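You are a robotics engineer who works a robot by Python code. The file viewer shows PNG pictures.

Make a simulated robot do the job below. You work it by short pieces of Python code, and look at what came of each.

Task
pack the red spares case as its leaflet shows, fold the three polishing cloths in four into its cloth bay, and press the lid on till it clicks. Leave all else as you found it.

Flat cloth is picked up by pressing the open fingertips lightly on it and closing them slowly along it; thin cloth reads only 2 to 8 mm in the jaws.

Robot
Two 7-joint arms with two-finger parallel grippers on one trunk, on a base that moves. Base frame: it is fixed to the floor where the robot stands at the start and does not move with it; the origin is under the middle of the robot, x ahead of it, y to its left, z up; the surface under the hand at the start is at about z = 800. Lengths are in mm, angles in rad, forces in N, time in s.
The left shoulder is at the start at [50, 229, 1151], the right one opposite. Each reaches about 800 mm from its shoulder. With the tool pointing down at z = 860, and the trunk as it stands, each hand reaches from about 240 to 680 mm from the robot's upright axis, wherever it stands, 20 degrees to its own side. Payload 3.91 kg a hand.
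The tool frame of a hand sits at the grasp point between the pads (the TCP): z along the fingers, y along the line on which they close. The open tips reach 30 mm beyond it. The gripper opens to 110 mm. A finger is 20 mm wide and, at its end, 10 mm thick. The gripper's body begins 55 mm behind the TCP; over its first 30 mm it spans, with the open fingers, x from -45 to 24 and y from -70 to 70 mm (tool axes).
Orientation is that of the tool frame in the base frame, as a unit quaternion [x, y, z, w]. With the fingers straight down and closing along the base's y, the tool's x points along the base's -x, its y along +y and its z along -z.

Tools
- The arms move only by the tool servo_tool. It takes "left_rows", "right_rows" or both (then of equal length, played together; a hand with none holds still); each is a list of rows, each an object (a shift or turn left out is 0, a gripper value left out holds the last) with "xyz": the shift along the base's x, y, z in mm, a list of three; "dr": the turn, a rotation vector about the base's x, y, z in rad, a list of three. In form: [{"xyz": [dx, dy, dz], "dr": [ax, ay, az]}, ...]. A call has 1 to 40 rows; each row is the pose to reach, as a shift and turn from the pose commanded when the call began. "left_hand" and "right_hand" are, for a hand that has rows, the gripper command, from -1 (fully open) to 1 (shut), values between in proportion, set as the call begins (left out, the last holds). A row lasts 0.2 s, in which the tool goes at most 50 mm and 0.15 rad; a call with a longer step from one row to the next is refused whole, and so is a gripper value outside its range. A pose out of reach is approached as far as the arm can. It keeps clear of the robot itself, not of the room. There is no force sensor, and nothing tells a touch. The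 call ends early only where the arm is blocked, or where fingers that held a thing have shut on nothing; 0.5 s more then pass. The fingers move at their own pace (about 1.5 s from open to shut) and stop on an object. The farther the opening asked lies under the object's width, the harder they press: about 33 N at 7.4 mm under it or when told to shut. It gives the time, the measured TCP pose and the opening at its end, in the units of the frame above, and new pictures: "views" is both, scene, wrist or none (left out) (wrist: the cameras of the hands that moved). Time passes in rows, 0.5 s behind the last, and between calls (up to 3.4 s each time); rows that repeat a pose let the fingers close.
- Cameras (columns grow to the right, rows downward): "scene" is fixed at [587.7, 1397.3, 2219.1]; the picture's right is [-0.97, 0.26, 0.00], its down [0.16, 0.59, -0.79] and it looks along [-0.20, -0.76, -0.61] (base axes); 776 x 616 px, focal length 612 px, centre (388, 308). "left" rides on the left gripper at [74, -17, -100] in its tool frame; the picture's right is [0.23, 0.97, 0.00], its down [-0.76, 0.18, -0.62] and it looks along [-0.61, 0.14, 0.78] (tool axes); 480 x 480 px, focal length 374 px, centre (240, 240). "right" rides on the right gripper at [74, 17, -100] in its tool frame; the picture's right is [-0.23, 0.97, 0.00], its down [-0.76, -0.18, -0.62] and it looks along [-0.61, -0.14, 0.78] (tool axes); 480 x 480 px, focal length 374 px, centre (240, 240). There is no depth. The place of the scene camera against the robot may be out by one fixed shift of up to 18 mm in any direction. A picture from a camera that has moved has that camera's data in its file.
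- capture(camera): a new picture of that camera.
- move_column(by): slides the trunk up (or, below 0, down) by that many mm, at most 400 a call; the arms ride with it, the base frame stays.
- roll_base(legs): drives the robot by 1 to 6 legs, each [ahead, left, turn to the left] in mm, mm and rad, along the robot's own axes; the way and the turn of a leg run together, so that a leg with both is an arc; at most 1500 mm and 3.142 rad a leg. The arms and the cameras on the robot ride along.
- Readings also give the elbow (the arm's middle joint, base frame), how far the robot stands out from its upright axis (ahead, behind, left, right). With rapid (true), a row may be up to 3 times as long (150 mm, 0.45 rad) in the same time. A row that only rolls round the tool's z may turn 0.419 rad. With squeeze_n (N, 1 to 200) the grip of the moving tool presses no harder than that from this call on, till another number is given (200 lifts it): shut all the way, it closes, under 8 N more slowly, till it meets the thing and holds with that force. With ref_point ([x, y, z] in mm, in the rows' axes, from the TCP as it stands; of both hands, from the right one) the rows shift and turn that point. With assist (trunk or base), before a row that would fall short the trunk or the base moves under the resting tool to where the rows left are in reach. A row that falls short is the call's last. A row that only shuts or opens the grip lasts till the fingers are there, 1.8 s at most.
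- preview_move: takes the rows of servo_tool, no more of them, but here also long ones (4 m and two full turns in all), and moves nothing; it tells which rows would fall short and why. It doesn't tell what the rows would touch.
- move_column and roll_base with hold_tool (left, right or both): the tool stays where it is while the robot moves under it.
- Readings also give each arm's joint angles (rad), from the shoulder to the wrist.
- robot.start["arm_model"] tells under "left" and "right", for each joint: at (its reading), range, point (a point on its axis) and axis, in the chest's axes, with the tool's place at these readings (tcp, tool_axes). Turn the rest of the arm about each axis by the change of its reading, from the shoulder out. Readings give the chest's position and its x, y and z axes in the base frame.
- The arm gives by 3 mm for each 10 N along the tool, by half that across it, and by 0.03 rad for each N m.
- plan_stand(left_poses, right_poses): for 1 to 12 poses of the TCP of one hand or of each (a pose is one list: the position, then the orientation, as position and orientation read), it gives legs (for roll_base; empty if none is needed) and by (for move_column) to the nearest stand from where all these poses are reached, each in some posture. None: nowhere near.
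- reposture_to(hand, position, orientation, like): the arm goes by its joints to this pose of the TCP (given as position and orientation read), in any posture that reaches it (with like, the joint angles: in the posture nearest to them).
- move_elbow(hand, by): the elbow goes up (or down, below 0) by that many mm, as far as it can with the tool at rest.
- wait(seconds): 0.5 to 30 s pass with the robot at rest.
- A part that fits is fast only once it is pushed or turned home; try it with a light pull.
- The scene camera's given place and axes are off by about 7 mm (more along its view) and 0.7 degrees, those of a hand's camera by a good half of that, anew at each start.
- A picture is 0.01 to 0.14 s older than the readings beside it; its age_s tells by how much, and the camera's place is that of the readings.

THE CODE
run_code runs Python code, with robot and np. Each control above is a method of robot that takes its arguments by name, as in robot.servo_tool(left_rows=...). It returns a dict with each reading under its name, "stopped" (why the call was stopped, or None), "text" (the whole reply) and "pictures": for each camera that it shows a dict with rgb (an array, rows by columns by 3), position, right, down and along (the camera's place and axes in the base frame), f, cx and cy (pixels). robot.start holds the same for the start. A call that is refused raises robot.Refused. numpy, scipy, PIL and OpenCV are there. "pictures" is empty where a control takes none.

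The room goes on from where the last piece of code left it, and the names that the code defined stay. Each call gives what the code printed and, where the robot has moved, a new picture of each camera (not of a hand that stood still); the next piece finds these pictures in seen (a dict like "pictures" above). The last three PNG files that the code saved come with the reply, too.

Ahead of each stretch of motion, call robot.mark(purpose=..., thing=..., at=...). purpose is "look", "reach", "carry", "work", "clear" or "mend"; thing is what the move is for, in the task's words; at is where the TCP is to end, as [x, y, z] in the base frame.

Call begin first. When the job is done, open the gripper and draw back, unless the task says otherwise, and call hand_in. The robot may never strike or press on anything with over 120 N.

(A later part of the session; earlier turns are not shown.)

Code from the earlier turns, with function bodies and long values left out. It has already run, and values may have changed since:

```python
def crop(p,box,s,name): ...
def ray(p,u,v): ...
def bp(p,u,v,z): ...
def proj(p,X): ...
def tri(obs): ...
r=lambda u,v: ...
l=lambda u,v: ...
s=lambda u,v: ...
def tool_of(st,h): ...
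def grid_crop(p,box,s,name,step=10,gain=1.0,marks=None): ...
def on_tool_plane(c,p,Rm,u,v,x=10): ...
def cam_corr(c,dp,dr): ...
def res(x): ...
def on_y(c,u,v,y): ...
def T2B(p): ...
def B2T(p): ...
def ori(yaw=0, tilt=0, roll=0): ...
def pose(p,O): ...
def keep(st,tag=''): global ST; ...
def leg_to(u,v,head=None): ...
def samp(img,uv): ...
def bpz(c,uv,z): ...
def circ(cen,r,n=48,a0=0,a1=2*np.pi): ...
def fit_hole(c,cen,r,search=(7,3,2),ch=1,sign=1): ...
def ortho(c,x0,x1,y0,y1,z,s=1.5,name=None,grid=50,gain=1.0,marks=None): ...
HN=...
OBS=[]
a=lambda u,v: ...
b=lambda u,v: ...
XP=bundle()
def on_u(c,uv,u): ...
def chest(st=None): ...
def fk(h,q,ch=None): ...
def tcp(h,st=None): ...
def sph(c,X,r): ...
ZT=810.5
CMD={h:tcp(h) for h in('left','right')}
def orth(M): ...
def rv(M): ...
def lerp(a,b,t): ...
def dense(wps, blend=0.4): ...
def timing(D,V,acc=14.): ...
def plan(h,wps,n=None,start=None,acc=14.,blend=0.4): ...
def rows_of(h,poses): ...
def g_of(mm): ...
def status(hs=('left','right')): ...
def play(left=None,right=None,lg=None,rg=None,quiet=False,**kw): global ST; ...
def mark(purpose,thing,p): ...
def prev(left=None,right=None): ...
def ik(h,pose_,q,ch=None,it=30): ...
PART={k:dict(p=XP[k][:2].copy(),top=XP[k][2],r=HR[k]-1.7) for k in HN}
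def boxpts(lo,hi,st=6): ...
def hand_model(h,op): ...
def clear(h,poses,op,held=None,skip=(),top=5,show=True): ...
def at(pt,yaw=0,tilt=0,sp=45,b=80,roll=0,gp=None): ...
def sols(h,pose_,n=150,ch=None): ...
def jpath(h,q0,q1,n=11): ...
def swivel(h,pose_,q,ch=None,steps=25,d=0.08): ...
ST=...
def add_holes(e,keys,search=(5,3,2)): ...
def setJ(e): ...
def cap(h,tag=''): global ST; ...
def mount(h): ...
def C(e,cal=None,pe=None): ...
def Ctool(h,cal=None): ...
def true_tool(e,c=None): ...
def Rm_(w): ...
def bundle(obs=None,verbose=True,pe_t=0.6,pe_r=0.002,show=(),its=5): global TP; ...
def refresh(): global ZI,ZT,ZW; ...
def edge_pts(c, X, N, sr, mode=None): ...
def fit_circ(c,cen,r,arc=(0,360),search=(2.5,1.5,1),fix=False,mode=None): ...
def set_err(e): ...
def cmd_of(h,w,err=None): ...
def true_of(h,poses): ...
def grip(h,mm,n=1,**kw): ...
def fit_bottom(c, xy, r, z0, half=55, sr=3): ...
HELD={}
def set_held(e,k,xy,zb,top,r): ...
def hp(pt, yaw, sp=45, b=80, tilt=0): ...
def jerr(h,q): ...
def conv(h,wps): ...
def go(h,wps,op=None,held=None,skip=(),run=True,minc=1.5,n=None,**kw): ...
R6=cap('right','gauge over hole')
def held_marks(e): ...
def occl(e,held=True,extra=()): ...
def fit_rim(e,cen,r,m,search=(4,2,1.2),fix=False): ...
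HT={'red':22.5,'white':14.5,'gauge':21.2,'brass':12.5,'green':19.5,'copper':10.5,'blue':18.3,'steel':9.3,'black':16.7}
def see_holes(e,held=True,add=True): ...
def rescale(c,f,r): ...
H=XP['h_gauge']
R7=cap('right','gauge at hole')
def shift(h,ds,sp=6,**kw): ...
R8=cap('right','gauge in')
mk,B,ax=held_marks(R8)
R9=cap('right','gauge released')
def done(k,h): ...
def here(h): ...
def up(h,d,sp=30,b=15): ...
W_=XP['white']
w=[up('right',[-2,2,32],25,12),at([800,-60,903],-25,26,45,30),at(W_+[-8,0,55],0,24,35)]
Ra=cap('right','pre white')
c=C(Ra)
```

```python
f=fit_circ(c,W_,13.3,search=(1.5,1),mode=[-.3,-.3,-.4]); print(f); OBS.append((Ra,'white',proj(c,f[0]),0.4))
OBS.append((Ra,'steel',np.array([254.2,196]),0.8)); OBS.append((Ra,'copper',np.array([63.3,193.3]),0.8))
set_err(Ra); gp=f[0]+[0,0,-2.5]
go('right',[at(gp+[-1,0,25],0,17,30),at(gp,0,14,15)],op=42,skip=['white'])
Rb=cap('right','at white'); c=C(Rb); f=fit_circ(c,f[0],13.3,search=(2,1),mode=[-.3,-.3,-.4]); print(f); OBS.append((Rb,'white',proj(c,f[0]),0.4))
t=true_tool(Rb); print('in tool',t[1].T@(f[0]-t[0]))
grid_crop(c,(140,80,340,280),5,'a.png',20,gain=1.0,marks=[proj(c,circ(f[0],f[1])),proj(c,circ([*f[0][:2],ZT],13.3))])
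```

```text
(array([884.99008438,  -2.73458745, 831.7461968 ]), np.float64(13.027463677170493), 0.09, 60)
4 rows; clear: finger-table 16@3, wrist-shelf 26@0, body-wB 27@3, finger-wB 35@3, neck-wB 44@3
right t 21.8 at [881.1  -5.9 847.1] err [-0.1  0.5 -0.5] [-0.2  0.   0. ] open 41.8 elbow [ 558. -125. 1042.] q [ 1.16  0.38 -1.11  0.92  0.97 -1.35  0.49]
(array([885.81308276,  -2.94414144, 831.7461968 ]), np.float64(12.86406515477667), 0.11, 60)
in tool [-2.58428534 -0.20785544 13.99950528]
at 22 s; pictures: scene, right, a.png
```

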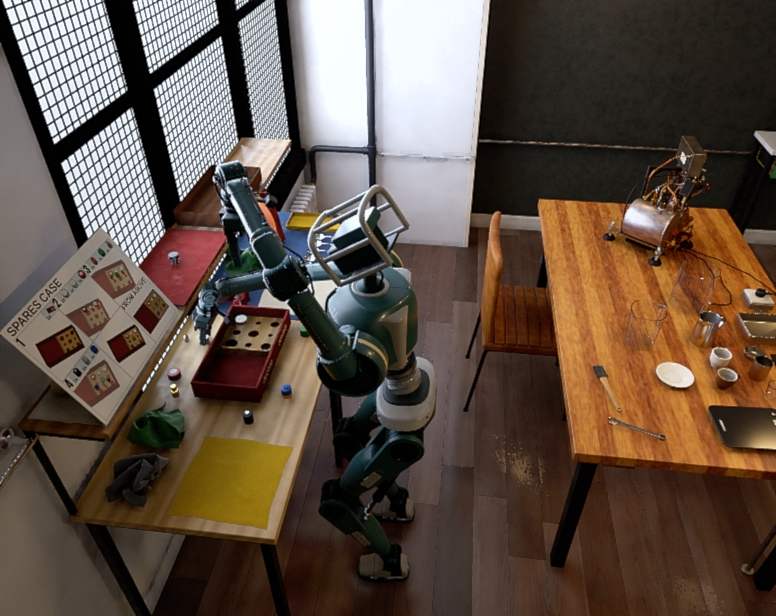

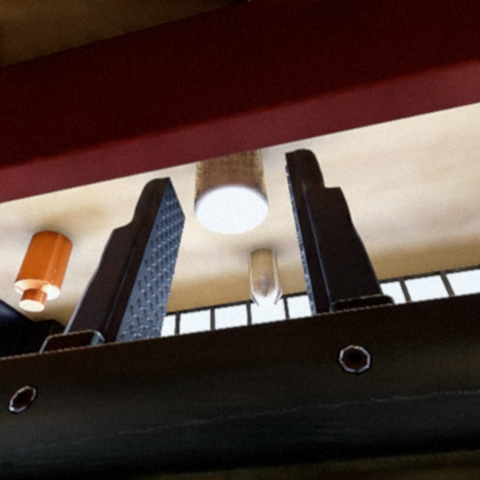

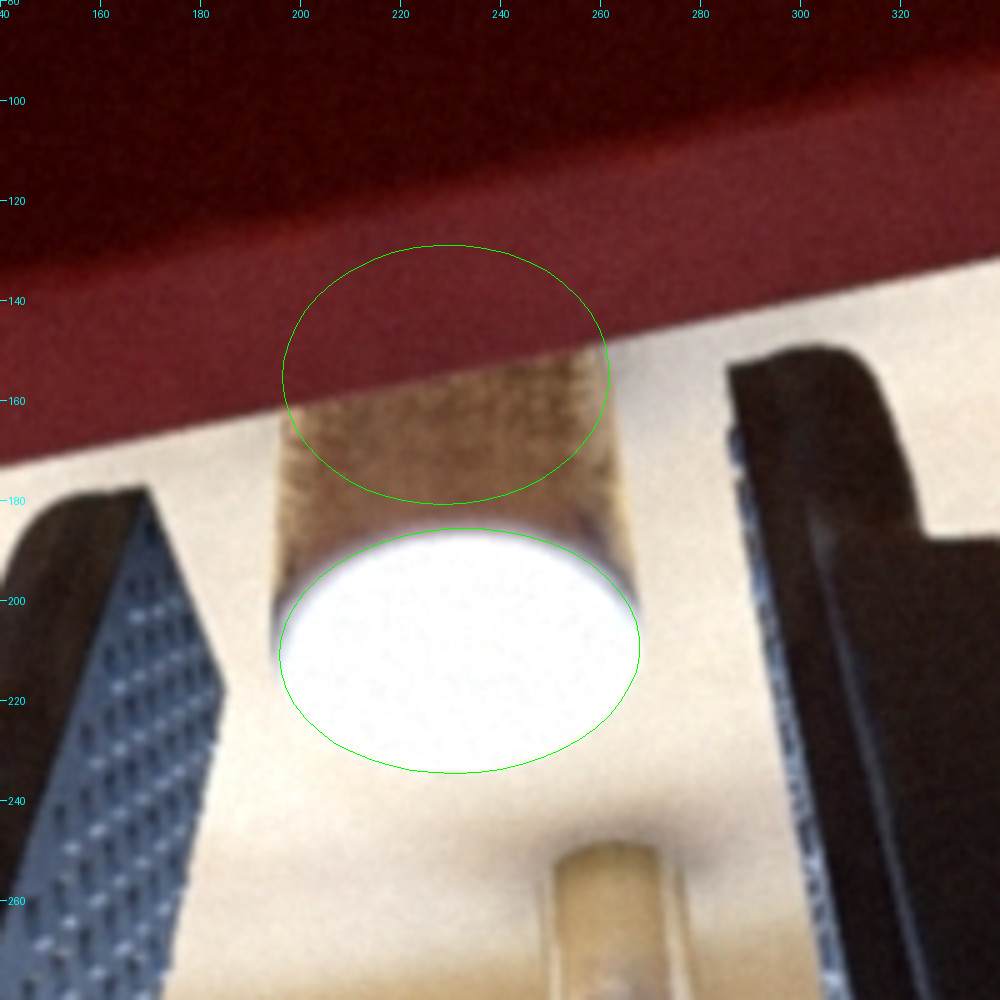

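```python
grip('right',0,squeeze_n=20)
Rc=cap('right','white held'); c=C(Rc); f=fit_circ(c,f[0],13.0,search=(2,1),mode=[-.3,-.3,-.4]); print(f)
Ra['loose']=Rb['loose']=1.0
bundle(verbose=False,show=['white','gauge','h_white','steel','copper']); refresh(); ZT=ZI-27.0
Rc['pe']=Rb['pe'].copy(); c=C(Rc); f=fit_circ(c,XP['white'],13.0,search=(2,1),mode=[-.3,-.3,-.4]); print(f)
set_held(Rc,'white',f[0][:2],ZT,f[0][2],13.4); set_err(Rc)
xy=f[0][:2]; H=XP['h_white']
w=[hp([xy[0],xy[1],830],0,30,15,tilt=3),hp([xy[0]-15,xy[1]-4,890],0,40,25,tilt=17),hp([H[0]+5,H[1]+5,892],0,40,25,tilt=10),hp(H+[0,0,22],0,25)]
go('right',w,held=HELD['pts'],skip=['white','table'],run=False);
```

```text
right t 22.9 at [881.3  -6.2 847.4] err [ 0.   0.3 -0.2] [-0.1 -0.1  0. ] open 25.2 elbow [ 558. -125. 1042.] q [ 1.16  0.38 -1.11  0.92  0.98 -1.35  0.49]
(array([885.86734174,  -2.97982595, 831.7461968 ]), np.float64(12.749556645726575), 0.22, 60)
chi2 97.1 199 tip [ 9.5  0.9 27.2]
white [885.   -2.6 830.7] 0.6
gauge [795.8 326.4 830.8] 0.4
h_white [783.1 -40.6 829.1] 0.7
steel [952.9  -1.5 833.9] 0.7
copper [909.8 -97.7 839.4] 1.6
(array([885.0970954 ,  -2.61502966, 830.69660363]), np.float64(12.703241862490238), 0.22, 60)
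held white bottom in tool [ 4.57  0.04 42.22] h 28.6
9 rows; clear: wrist-shelf 10@3, held-wB 19@4, held-insert 22@8, finger-gauge 26@8, held-gauge 26@8
every row is in reach
at 23 s; pictures: scene, right
```

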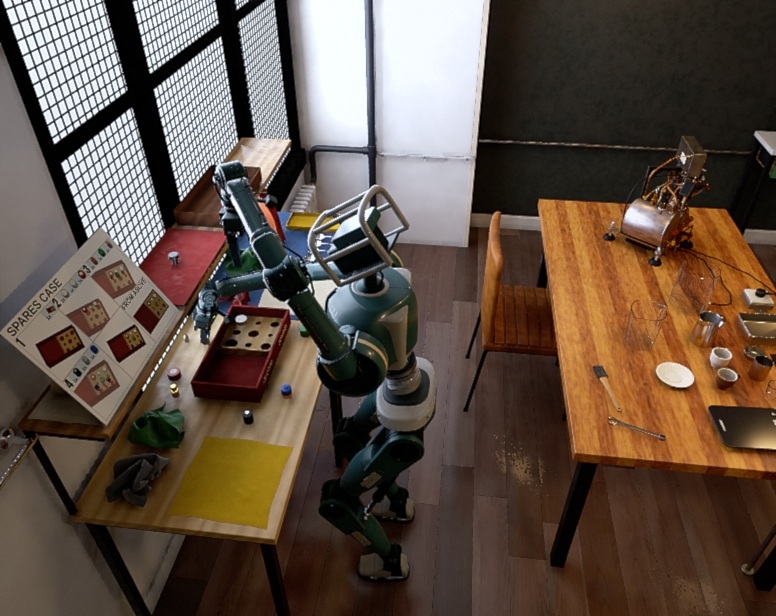

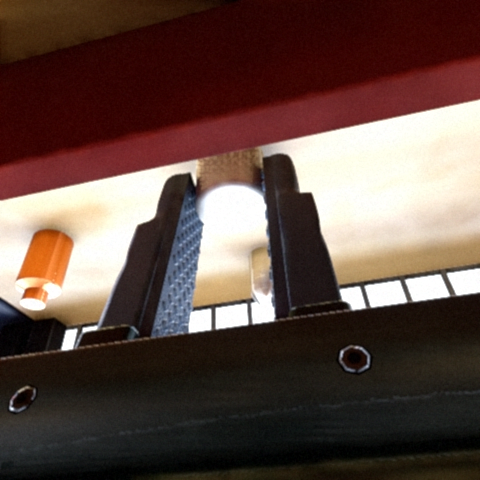

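```python
w=[hp([xy[0],xy[1],828],0,30,15,tilt=4),hp([xy[0]-12,xy[1]-4,890],0,40,25,tilt=24),hp([H[0]+8,H[1]+3,890],0,40,25,tilt=13),hp(H+[0,0,22],0,25)]
mark('carry','the white spare',hp(H+[0,0,-11],0)[0])
go('right',w,held=HELD['pts'],skip=['white','table'],minc=8)
Rd=cap('right','white over hole'); c=C(Rd)
o=see_holes(Rd); bundle(verbose=False,show=['h_white']); refresh(); ZT=ZI-27.0; print(Rd['pe'].round(3)); c=C(Rd); H=XP['h_white']
mk,B,ax=held_marks(Rd); print(B-H,ax)
grid_crop(c,(140,40,340,260),6,'a.png',20,gain=1.3,marks=mk+[proj(c,circ(XP['h_'+k],HT[k])) for k in HN])
```

```text
10 rows; clear: held-wB 17@4, held-insert 22@9, finger-gauge 26@9, held-gauge 26@9, finger-wB 27@8
right t 25.2 at [779.4 -44.  896.6] err [ 0.5 -0.2  0.2] [ 0.2 -0.  -0. ] open 25.2 elbow [ 498. -229. 1045.] q [ 1.07  0.76 -1.07  1.6   1.05 -1.52  0.73]
 hole red [-0.5 -0.6  0. ] r 22.14 res 0.1 seen 0.86
 hole white [-0.6 -0.3  0. ] r 14.15 res 0.06 seen 0.65
 hole green [-0.3  0.   0. ] r 19.48 res 0.07 seen 0.29
 hole copper [-0.5 -0.2  0. ] r 10.29 res 0.06 seen 0.41
chi2 98.3 207 tip [ 9.5  0.9 27.2]
h_white [783.2 -40.4 829. ] 0.7
[ 0.159  0.163  0.247  0.    -0.001  0.001]
[ 0.79035823  0.27485504 23.11825403] [-0.00099121 -0.00650987  0.99997832]
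at 25 s; pictures: scene, right, a.png
```

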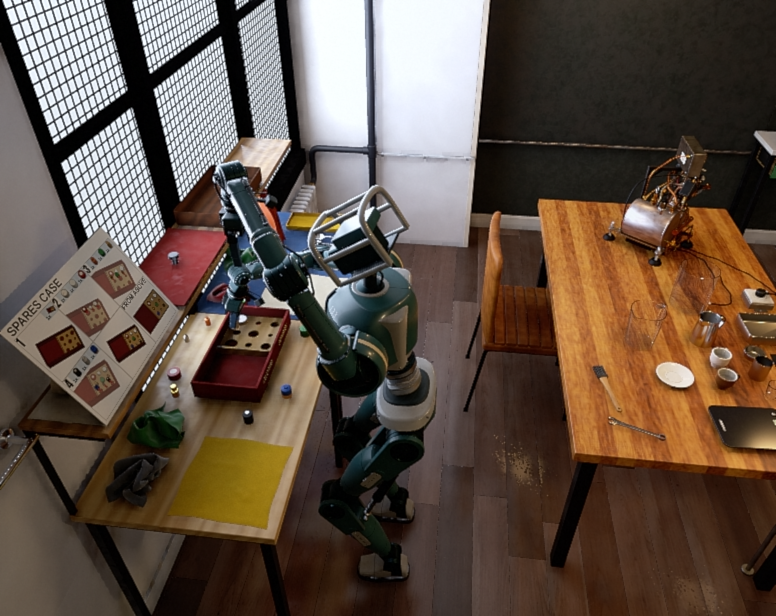

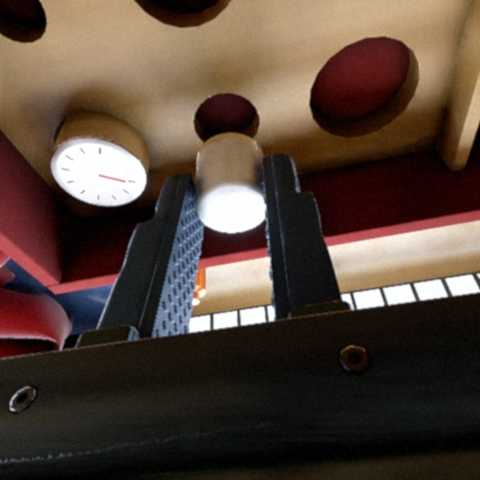

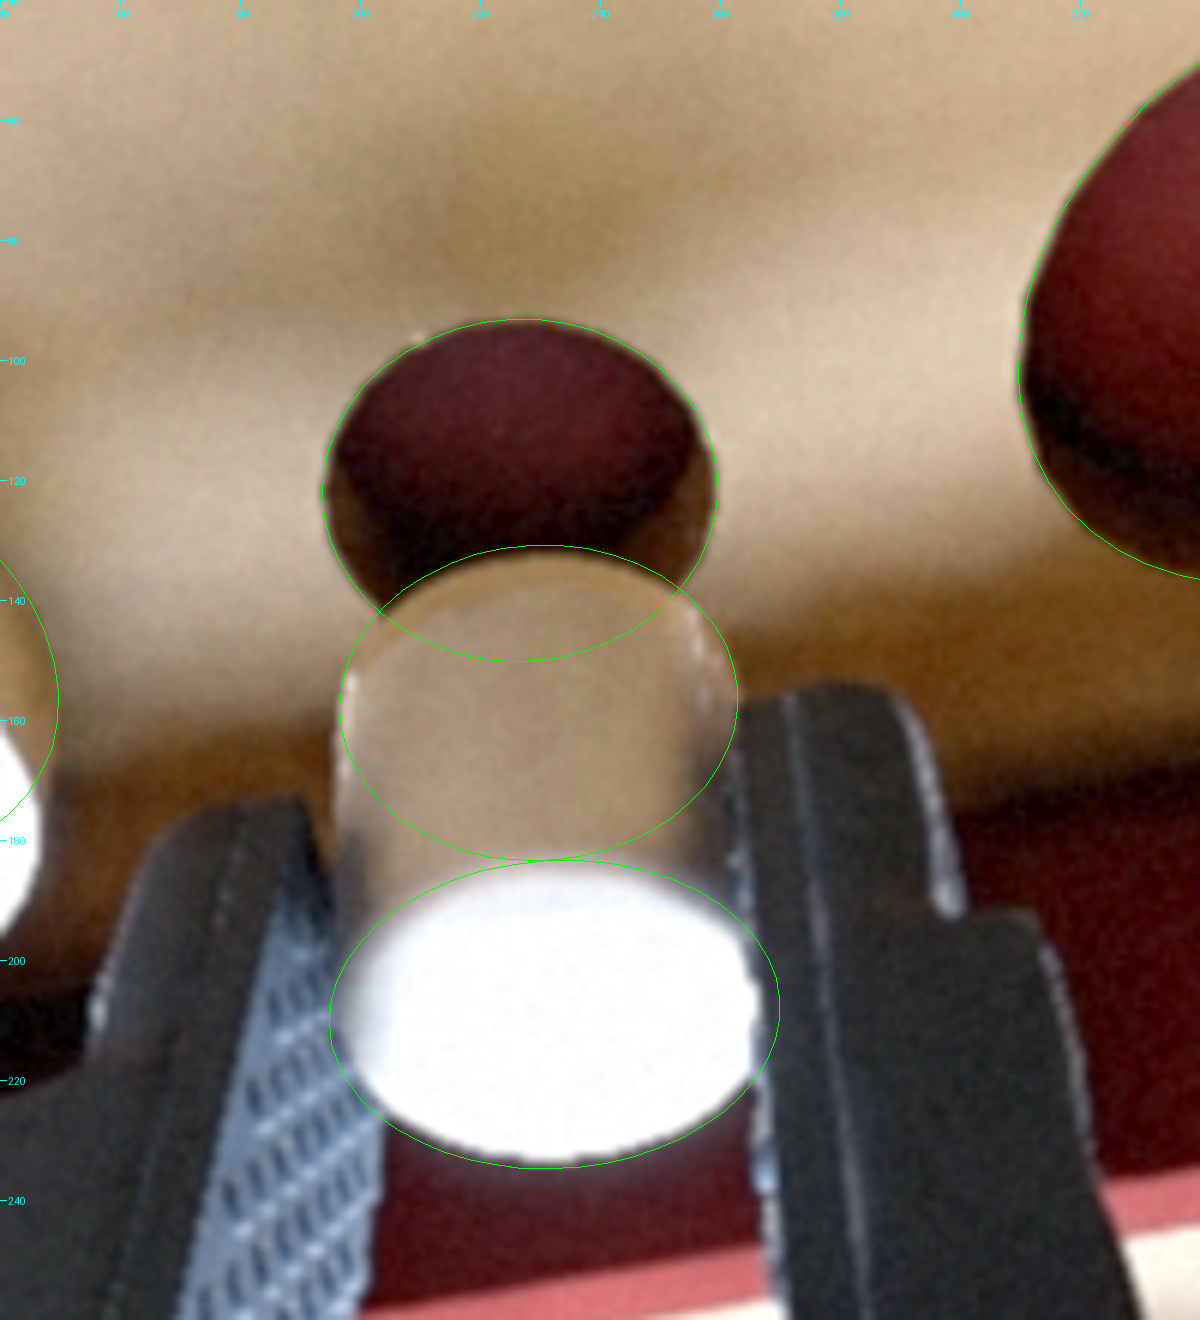

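```python
DZT=26.6
def refit_held(eg,e,half=70,search=(2,1,0.8),mode=None):
    # pixels of picture e, camera pose of the grasp picture eg (part stood on the table then)
    c=dict(C(eg)); c['rgb']=e['rgb']; t=true_tool(eg); B=t[0]+t[1]@HELD['B']; zt=ZI-DZT
    B=c['position']+(B-c['position'])*(zt-c['position'][2])/(B[2]-c['position'][2])
    d=c['position']-B; a0=np.degrees(np.arctan2(d[1],d[0]))
    f=fit_circ(c,B,HELD['r'],(a0-half,a0+half),search,fix=True,mode=mode); print('bottom',f)
    set_held(eg,HELD['k'],f[0][:2],zt,zt+HELD['h'],HELD['r'])
HELD['h']=28.; refit_held(Rc,Rd)
mk,B,ax=held_marks(Rd); print(B-H,ax)
grid_crop(c,(170,80,290,250),7,'a.png',20,gain=1.3,marks=mk+[proj(c,circ(XP['h_'+k],HT[k])) for k in HN])
```

```text
bottom (array([885.48806481,  -2.28300581, 802.4241125 ]), 13.4, 0.06, 60)
held white bottom in tool [ 4.2   0.05 42.06] h 28.0
[ 1.11340429  0.27853291 23.36574377] [-0.0006599  -0.00629164  0.99997999]
at 25 s; pictures: a.png
```

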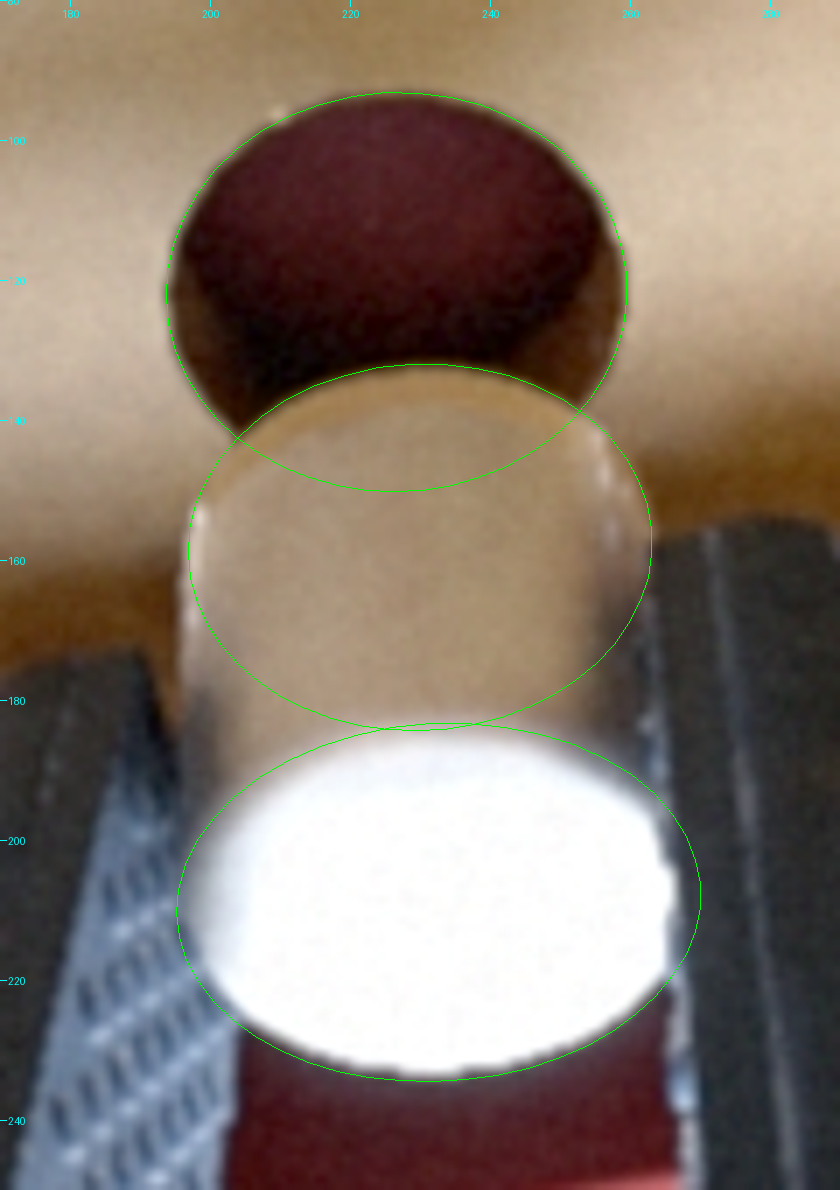

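```python
def local_fix(e,ref):
    # small shift of the camera so that the holes seen in e match; starts from the error of picture ref
    e['pe']=ref['pe'].copy(); o=see_holes(e,add=False)
    if o:
        w_=np.array([f[3]**2 for f in o.values()]); d=np.array([f[0]-XP['h_'+k] for k,f in o.items()]); e['pe'][:3]-=(d*w_[:,None]).sum(0)/(w_.sum()+0.05)
def to_rim(e,k,hgt=3.0):
    mk,B,ax=held_marks(e); d=XP['h_'+k]+[0,0,hgt]-B
    shift('right',[d*[.8,.8,.45],d*[1,1,.85],d])
    e2=cap('right',k+' at hole'); local_fix(e2,e); mk,B,ax=held_marks(e2); print('offset',(B-XP['h_'+k]).round(2)); c=C(e2)
    u=proj(c,B).astype(int); grid_crop(c,(u[0]-75,u[1]-60,u[0]+75,u[1]+90),7,'a.png',20,gain=1.4,marks=mk+[proj(c,circ(XP['h_'+k],HT[k]-.1))])
    return e2
def insert(e,k,depth=11.3,extra=(0,0)):
    mk,B,ax=held_marks(e); d=XP['h_'+k]-B+[*extra,0]; z=d[2]-depth
    shift('right',[[d[0],d[1],-1.2],[d[0],d[1],d[2]-0.5],[d[0],d[1],d[2]-4],[d[0],d[1],z+2.5],[d[0],d[1],z]])
    e2=cap('right',k+' in'); local_fix(e2,e); mk,B,ax=held_marks(e2); print('offset',(B-XP['h_'+k]).round(2)); c=C(e2)
    u=proj(c,B).astype(int); grid_crop(c,(u[0]-75,u[1]-50,u[0]+75,u[1]+110),6,'a.png',20,gain=1.4,marks=mk)
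    return e2
Re=to_rim(Rd,'white')
```

```text
right t 26.2 at [778.3 -44.3 876. ] err [ 0.4 -0.3 -0. ] [ 0.2 -0.  -0. ] open 25.2 elbow [ 494. -228. 1037.] q [ 1.03  0.76 -1.08  1.59  1.02 -1.48  0.73]
 hole red [ 0.2 -0.1  0. ] r 22.27 res 0.07 seen 0.82
 hole green [ 0.3 -0.   0. ] r 19.43 res 0.06 seen 0.45
 hole copper [ 0.1 -0.2  0. ] r 10.37 res 0.07 seen 0.44
offset [-0.09  0.1   2.92]
at 26 s; pictures: scene, right, a.png
```

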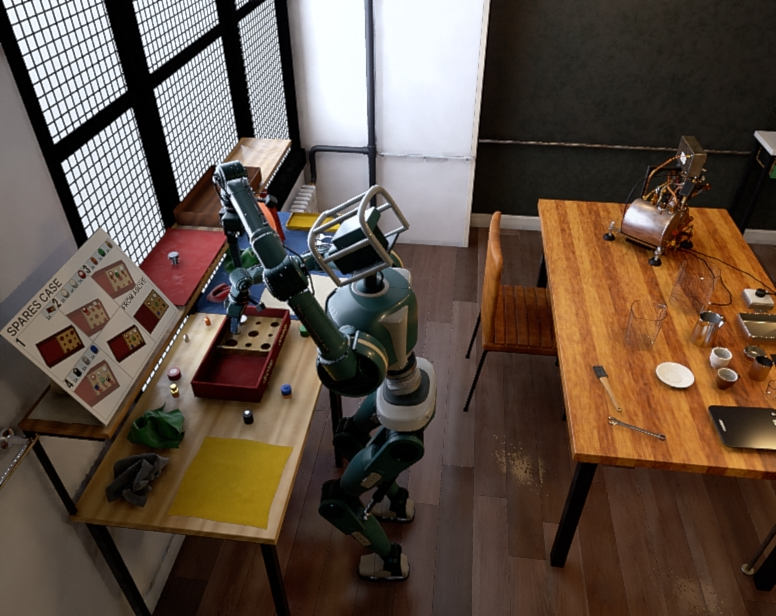

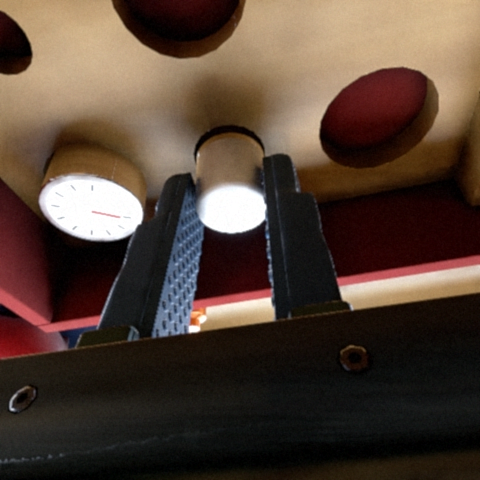

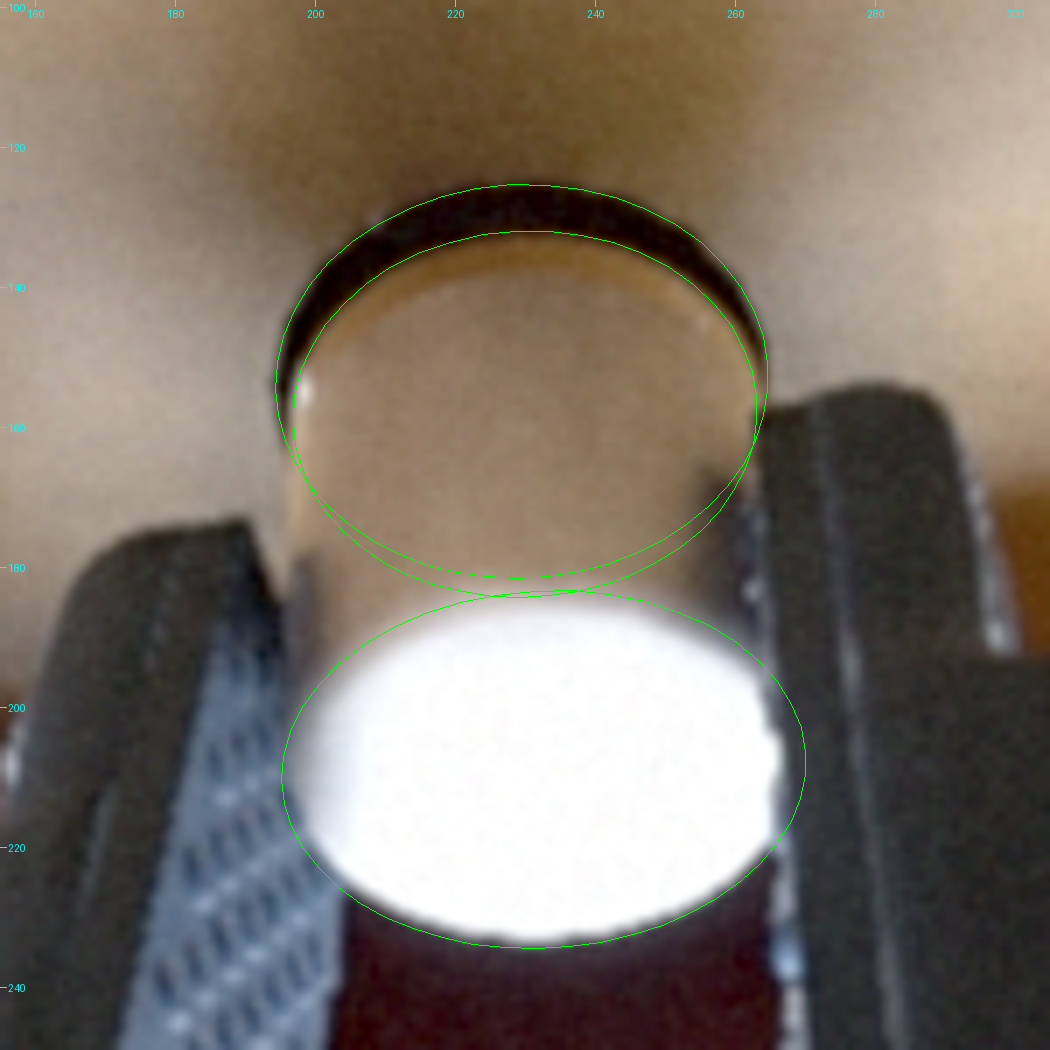

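```python
Rf=insert(Re,'white',9.7)
```

```text
right t 27.5 at [778.6 -44.3 862.9] err [ 0.7 -0.1 -0.5] [ 0.2 -0.  -0. ] open 25.2 elbow [ 493. -227. 1032.] q [ 1.01  0.75 -1.08  1.57  1.01 -1.46  0.72]
 hole red [-0.2 -0.   0. ] r 22.24 res 0.07 seen 0.8
 hole green [-0.   0.1  0. ] r 19.39 res 0.07 seen 0.52
offset [  0.36   0.12 -10.16]
at 28 s; pictures: scene, right, a.png
```

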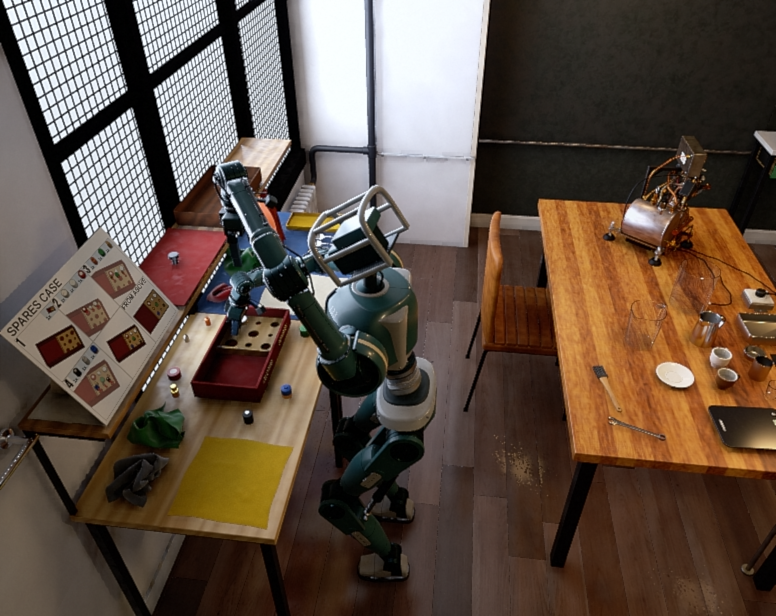

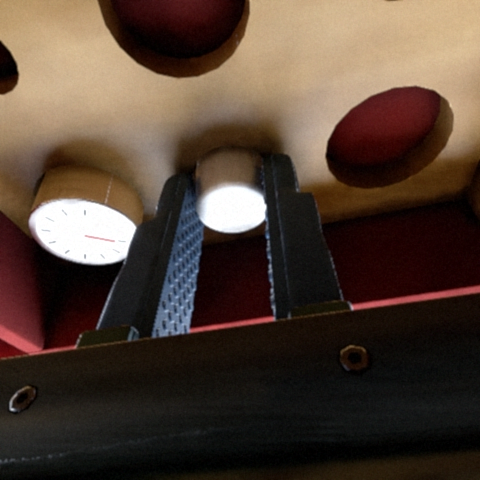

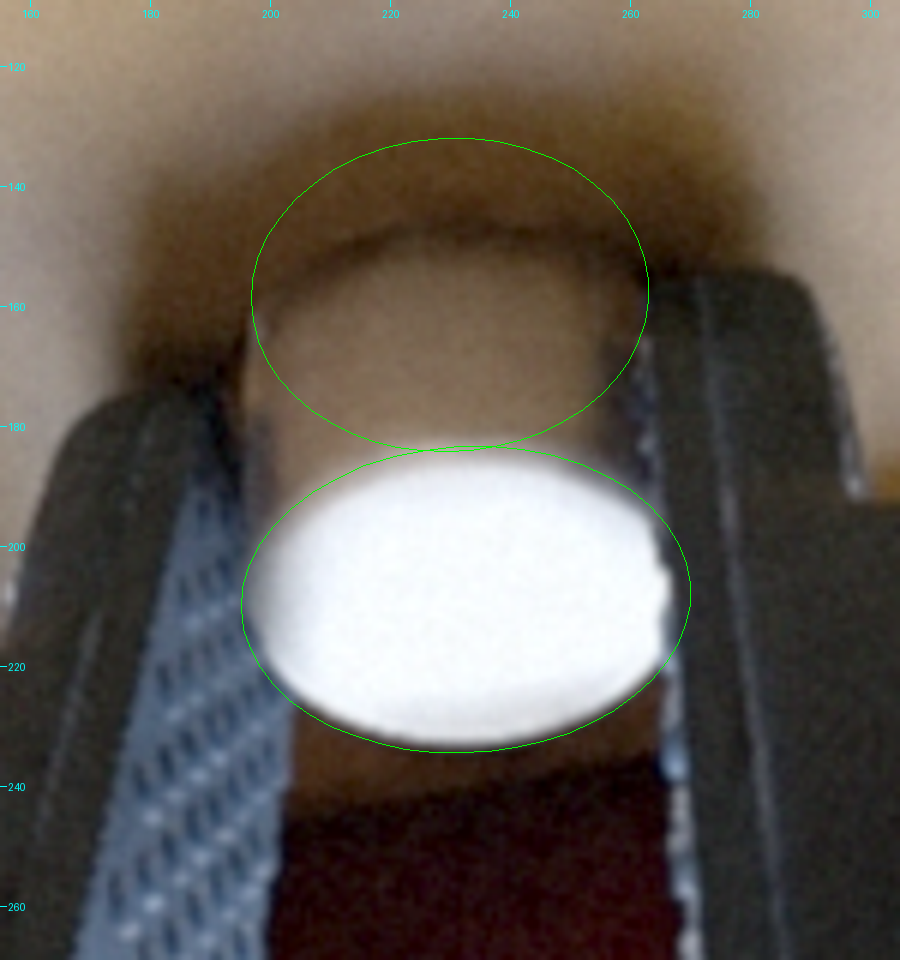

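```python
mark('clear','the white spare',CMD['right'][0])
grip('right',34); done('white',28); set_err(Rf)
for k,yaw in(('red',18),('steel',3),('brass',25)):
    for tilt in(20,24,28):
        w_=at(XP[k]+[0,0,-3],yaw,tilt); wr=w_[0]+w_[1]@[0,0,-190]; sh=fk('right',ST['right_joint angles'])[2][1]
        print(k,tilt,np.linalg.norm(wr-sh).round(0),end=' '); clear('right',[w_[:2]],55,skip=[k],top=2)
        prev(right=plan('right',[at([800,50,920],10,25),w_]))
```

```text
right t 28.1 at [778.6 -44.3 862.9] err [ 0.7 -0.1 -0.5] [ 0.2 -0.  -0. ] open 34.2 elbow [ 493. -227. 1032.] q [ 1.01  0.75 -1.08  1.57  1.01 -1.46  0.72]
red 20 618.0 1 rows; clear: finger-table 14@0, cam-wB 23@0
right hand would fall short: row 10 (row 10: the arm is stretched; short by 7.0 mm and 0.0 rad; the last pose is in reach with the trunk moved by -50.0 mm; with assist the robot looks for a place from which the rows are in reach)
red 24 606.0 1 rows; clear: finger-table 14@0, cam-wB 16@0
every row is in reach
red 28 595.0 1 rows; clear: cam-wB 11@0, finger-table 13@0
every row is in reach
steel 20 612.0 1 rows; clear: finger-table 17@0, cam-wB 25@0
every row is in reach
steel 24 600.0 1 rows; clear: cam-wB 16@0, finger-table 17@0
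every row is in reach
steel 28 589.0 1 rows; clear: cam-wB 8@0, finger-table 17@0
every row is in reach
brass 20 611.0 1 rows; clear: finger-table 28@0, finger-red 29@0
every row is in reach
brass 24 599.0 1 rows; clear: finger-table 27@0, body-wB 28@0
every row is in reach
brass 28 588.0 1 rows; clear: body-wB 24@0, body-wL 24@0
every row is in reach
at 28 s; pictures: scene, right
```

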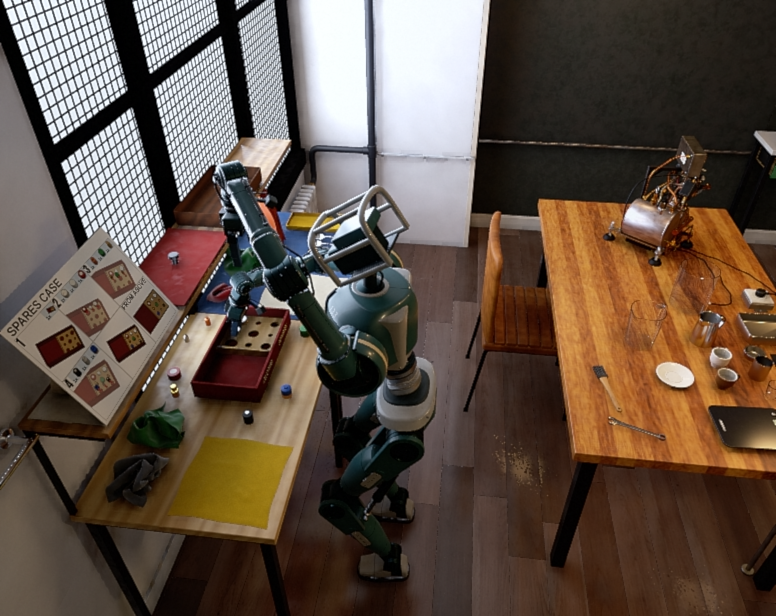

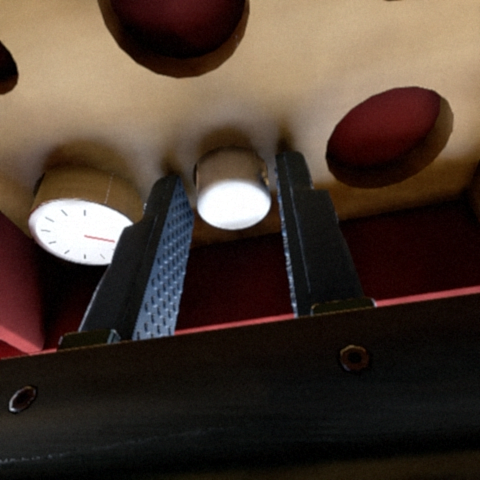

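```python
X_=XP['red']
w=[up('right',[-2,0,35],28,15),at([810,40,903],10,28,45,40),at(X_+[-14,-4,62],17,29,35)]
mark('reach','the red tin',X_)
go('right',w,op=47,skip=['white'])
Ra=cap('right','pre red'); c=C(Ra); f=fit_circ(c,X_,12,search=(3,1.5,1),mode=[0,-.5,-.5]); print(f); f1=fit_circ(c,X_,21.2,search=(2,1)); print(f1)
grid_crop(c,(120,10,360,250),5,'a.png',20,gain=1.0,marks=[proj(c,circ(f[0],f[1])),proj(c,circ(f1[0],f1[1])),proj(c,circ([*f[0][:2],ZI-DZT],21.2))])
```

```text
10 rows; clear: finger-gauge 6@0, finger-insert 15@0, wrist-shelf 17@6, finger-wB 17@4, finger-div 42@2
right t 30.6 at [906.6 163.3 910.9] err [-0.1  0.2  0.6] [-0.1 -0.2  0.1] open 47.2 elbow [ 580.  -46. 1058.] q [ 1.24  0.12 -1.14  0.92  0.85 -1.2   0.45]
(array([925.01142575, 173.70555373, 830.54439148]), np.float64(10.964444720881042), 0.08, 60)
(array([925.03870234, 173.47496362, 830.54439148]), np.float64(20.52449272217282), 0.12, 60)
at 31 s; pictures: scene, right, a.png
```

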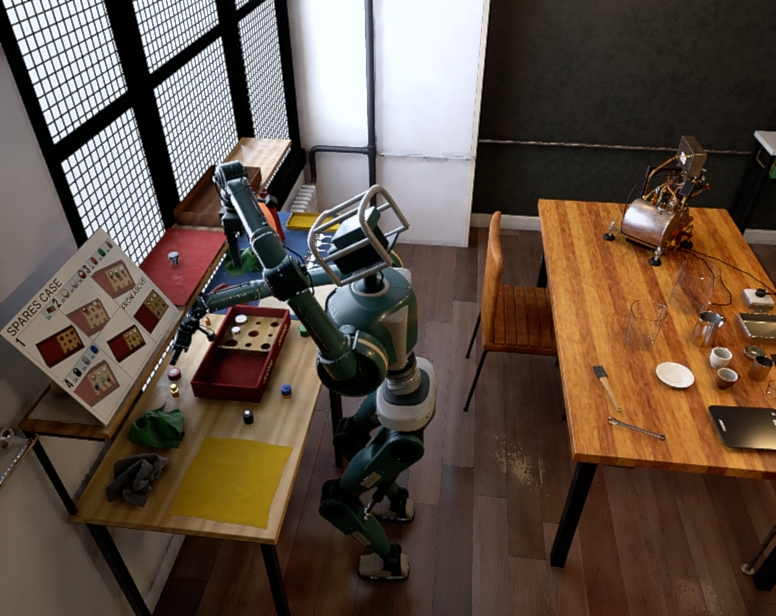

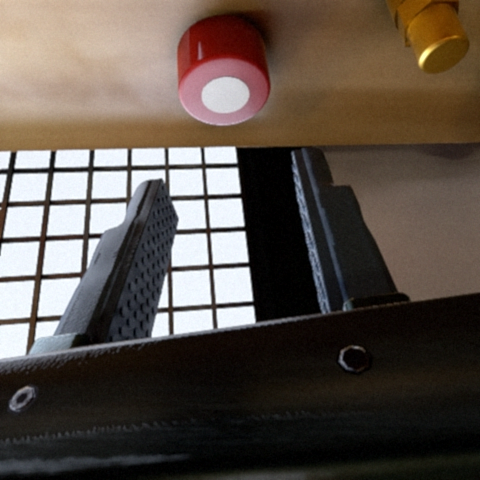

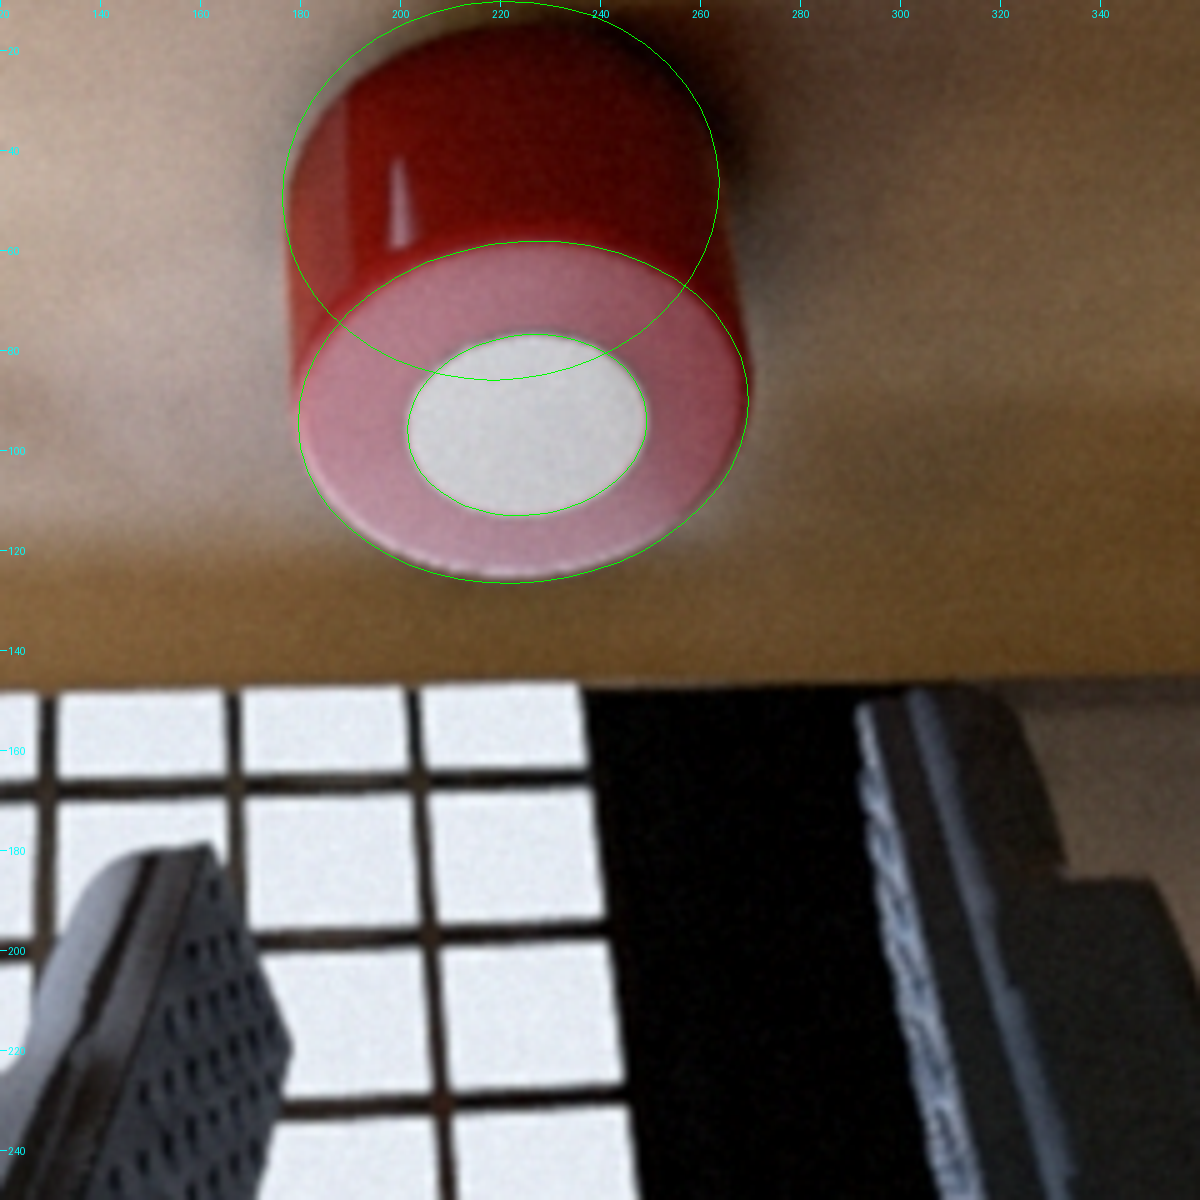

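```python
def fit_upright(c,Xt,r,h0,half=70):
    # top centre ray Xt, bottom arc on the table -> place and height
    zt=ZI-DZT; X=c['position']+(Xt-c['position'])*(zt+h0-c['position'][2])/(Xt[2]-c['position'][2]); d=c['position']-X; a0=np.degrees(np.arctan2(d[1],d[0]))
    f=fit_circ(c,[*X[:2],zt],r,(a0-half,a0+half),(2,1,.8),fix=True); dd=(Xt-c['position']); t=((f[0][:2]-c['position'][:2])@dd[:2])/(dd[:2]@dd[:2]); T=c['position']+t*dd
    print('bottom',f,'top',T.round(2),'h',round(T[2]-zt,1)); return f[0],T
OBS.append((Ra,'red',proj(c,f[0]),0.3)); OBS.append((Ra,'brass',np.array([444,55.5]),1.0))
bundle(verbose=False,show=['red','brass','h_red']); refresh(); c=C(Ra); Bt,T=fit_upright(c,bpz(c,OBS[-2][2],830),21.2,26)
set_err(Ra); gp=np.r_[Bt[:2],T[2]-1.5]
go('right',[at(gp+[-3,-1,25],17,26,30),at(gp,17,25,15)],op=58,skip=['red'])
Rb=cap('right','at red'); c=C(Rb); f=fit_circ(c,T,11.1,search=(2,1),mode=[0,-.5,-.5]); print(f); OBS.append((Rb,'red',proj(c,f[0]),0.3))
t=true_tool(Rb); print('in tool',t[1].T@(f[0]-t[0]))
grid_crop(c,(140,80,340,280),5,'a.png',20,gain=1.0,marks=[proj(c,circ(f[0],f[1])),proj(c,circ([*f[0][:2],ZI-DZT],21.2))])
```

```text
chi2 101.4 211 tip [ 9.5  0.9 27.4]
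red [927.  173.5 829.4] 0.5
brass [890.2 253.8 845.8] 1.0
h_red [783.1  18.7 829. ] 0.2
bottom (array([927.89871525, 173.79904821, 802.44405132]), 21.2, 0.19, 60) top [927.93 173.59 828.45] h 26.0
5 rows; clear: finger-table 13@4, cam-wB 14@4, wrist-shelf 28@0, body-wB 32@4, finger-brass 33@4
right t 31.9 at [923.1 167.6 844. ] err [-0.1 -0.3 -0.2] [0.1 0.2 0.2] open 58.3 elbow [ 576.   19. 1059.] q [ 1.24 -0.09 -1.11  0.44  0.9  -1.04  0.23]
(array([927.31069097, 174.12130442, 828.45370652]), np.float64(11.063758218467527), 0.06, 60)
in tool [-0.82857852  0.25560076 14.74960135]
at 32 s; pictures: scene, right, a.png
```

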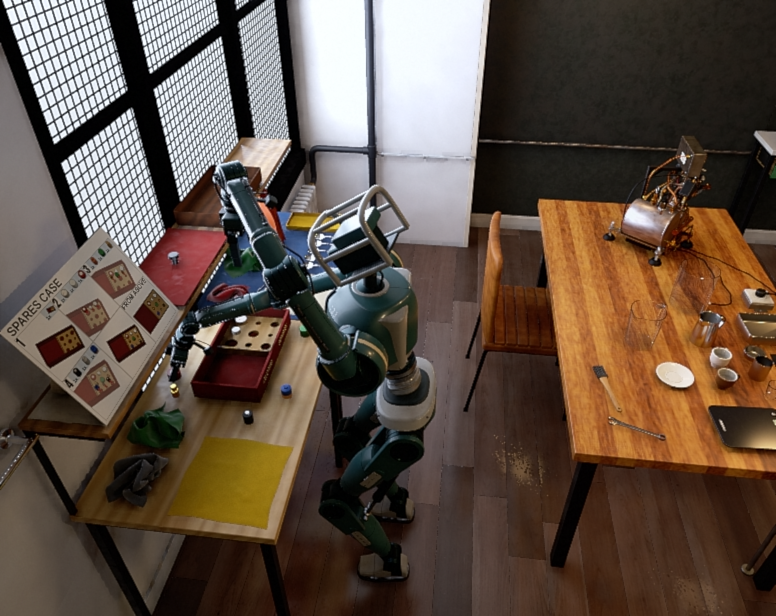

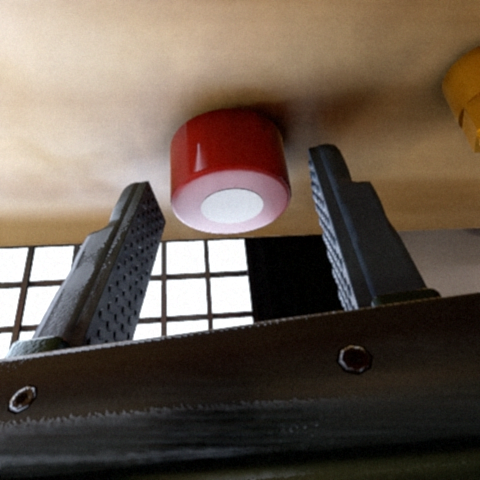

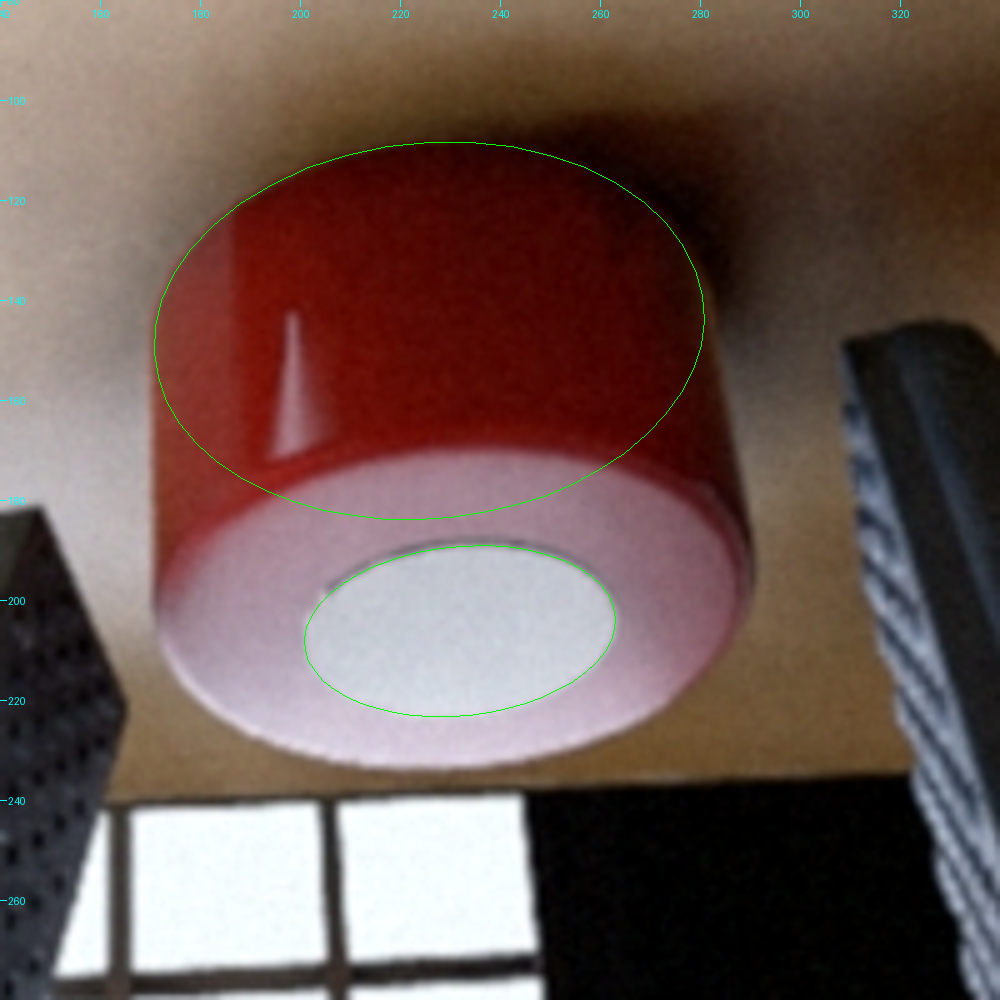

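```python
grip('right',0,squeeze_n=20)
Rc=cap('right','red held'); bundle(verbose=False,show=['red','h_red']); refresh()
Rc['pe']=Rb['pe'].copy(); c=C(Rc); f=fit_circ(c,XP['red'],11.1,search=(2,1),mode=[0,-.5,-.5]); r_=(ST['right_opening']+1.5)/2; print(f,r_)
assert 20<r_<22.5
Bt,T=fit_upright(c,f[0],r_,26)
set_held(Rc,'red',T[:2],Bt[2],T[2],r_); set_err(Rc)
xy=T[:2]; H=XP['h_red']
w=[hp([xy[0]-2,xy[1],828],17,30,15,tilt=1),hp([xy[0]-30,xy[1]-25,890],14,40,30,tilt=12),hp([H[0]+5,H[1]+25,890],3,42,25,tilt=4),hp(H+[0,0,24],0,25)]
mark('carry','the red tin',hp(H+[0,0,-10],0)[0])
go('right',w,held=HELD['pts'],skip=['red','table'],minc=6)
Rd=cap('right','red over hole')
def over(e,k):
    global H
    o=see_holes(e); bundle(verbose=False,show=['h_'+k]); refresh(); H=XP['h_'+k]
def show_over(e,k):
    c=C(e); mk,B,ax=held_marks(e); print('offset',(B-XP['h_'+k]).round(2),ax.round(3)); u=proj(c,B).astype(int)
    grid_crop(c,(u[0]-80,u[1]-100,u[0]+80,u[1]+110),5,'a.png',20,gain=1.3,marks=mk+[proj(c,circ(XP['h_'+k],HT[k]))])
over(Rd,'red'); refit_held(Rc,Rd); show_over(Rd,'red')
```

```text
right t 33.1 at [923.2 167.7 844.3] err [ 0.  -0.2  0.1] [0.1 0.2 0.2] open 41.0 elbow [ 577.   18. 1059.] q [ 1.24 -0.09 -1.11  0.44  0.9  -1.04  0.23]
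chi2 102.1 213 tip [ 9.6  0.9 27.3]
red [927.2 173.6 829. ] 0.5
h_red [783.   18.8 829.1] 0.2
(array([927.45127948, 173.65913832, 828.99804276]), np.float64(11.059639798456587), 0.09, 60) 21.25
bottom (array([927.94762822, 173.98319758, 802.5015638 ]), 21.25, 0.18, 60) top [927.98 173.73 828.66] h 26.2
held red bottom in tool [10.05 -0.09 38.89] h 26.2
10 rows; clear: held-wB 15@8, wrist-shelf 17@3, held-div 17@9, finger-div 21@9, finger-wB 24@9
right t 35.6 at [777.4  16.  895. ] err [0.1 0.3 0. ] [-0.1 -0.  -0.1] open 41.0 elbow [ 505. -212. 1030.] q [ 1.03  0.69 -1.12  1.74  0.83 -1.46  0.94]
 hole red [-0.8 -0.4  0. ] r 22.0 res 0.07 seen 0.61
 hole green [-0.4 -0.2  0. ] r 19.47 res 0.1 seen 0.25
chi2 102.9 217 tip [ 9.5  0.9 27.5]
h_red [783.1  18.7 828.9] 0.2
bottom (array([927.72542544, 173.8669087 , 802.3448979 ]), 21.25, 0.15, 60)
held red bottom in tool [10.35  0.08 38.97] h 26.2
offset [ 0.2   0.77 24.2 ] [-0.004  0.003  1.   ]
at 36 s; pictures: scene, right, a.png
```

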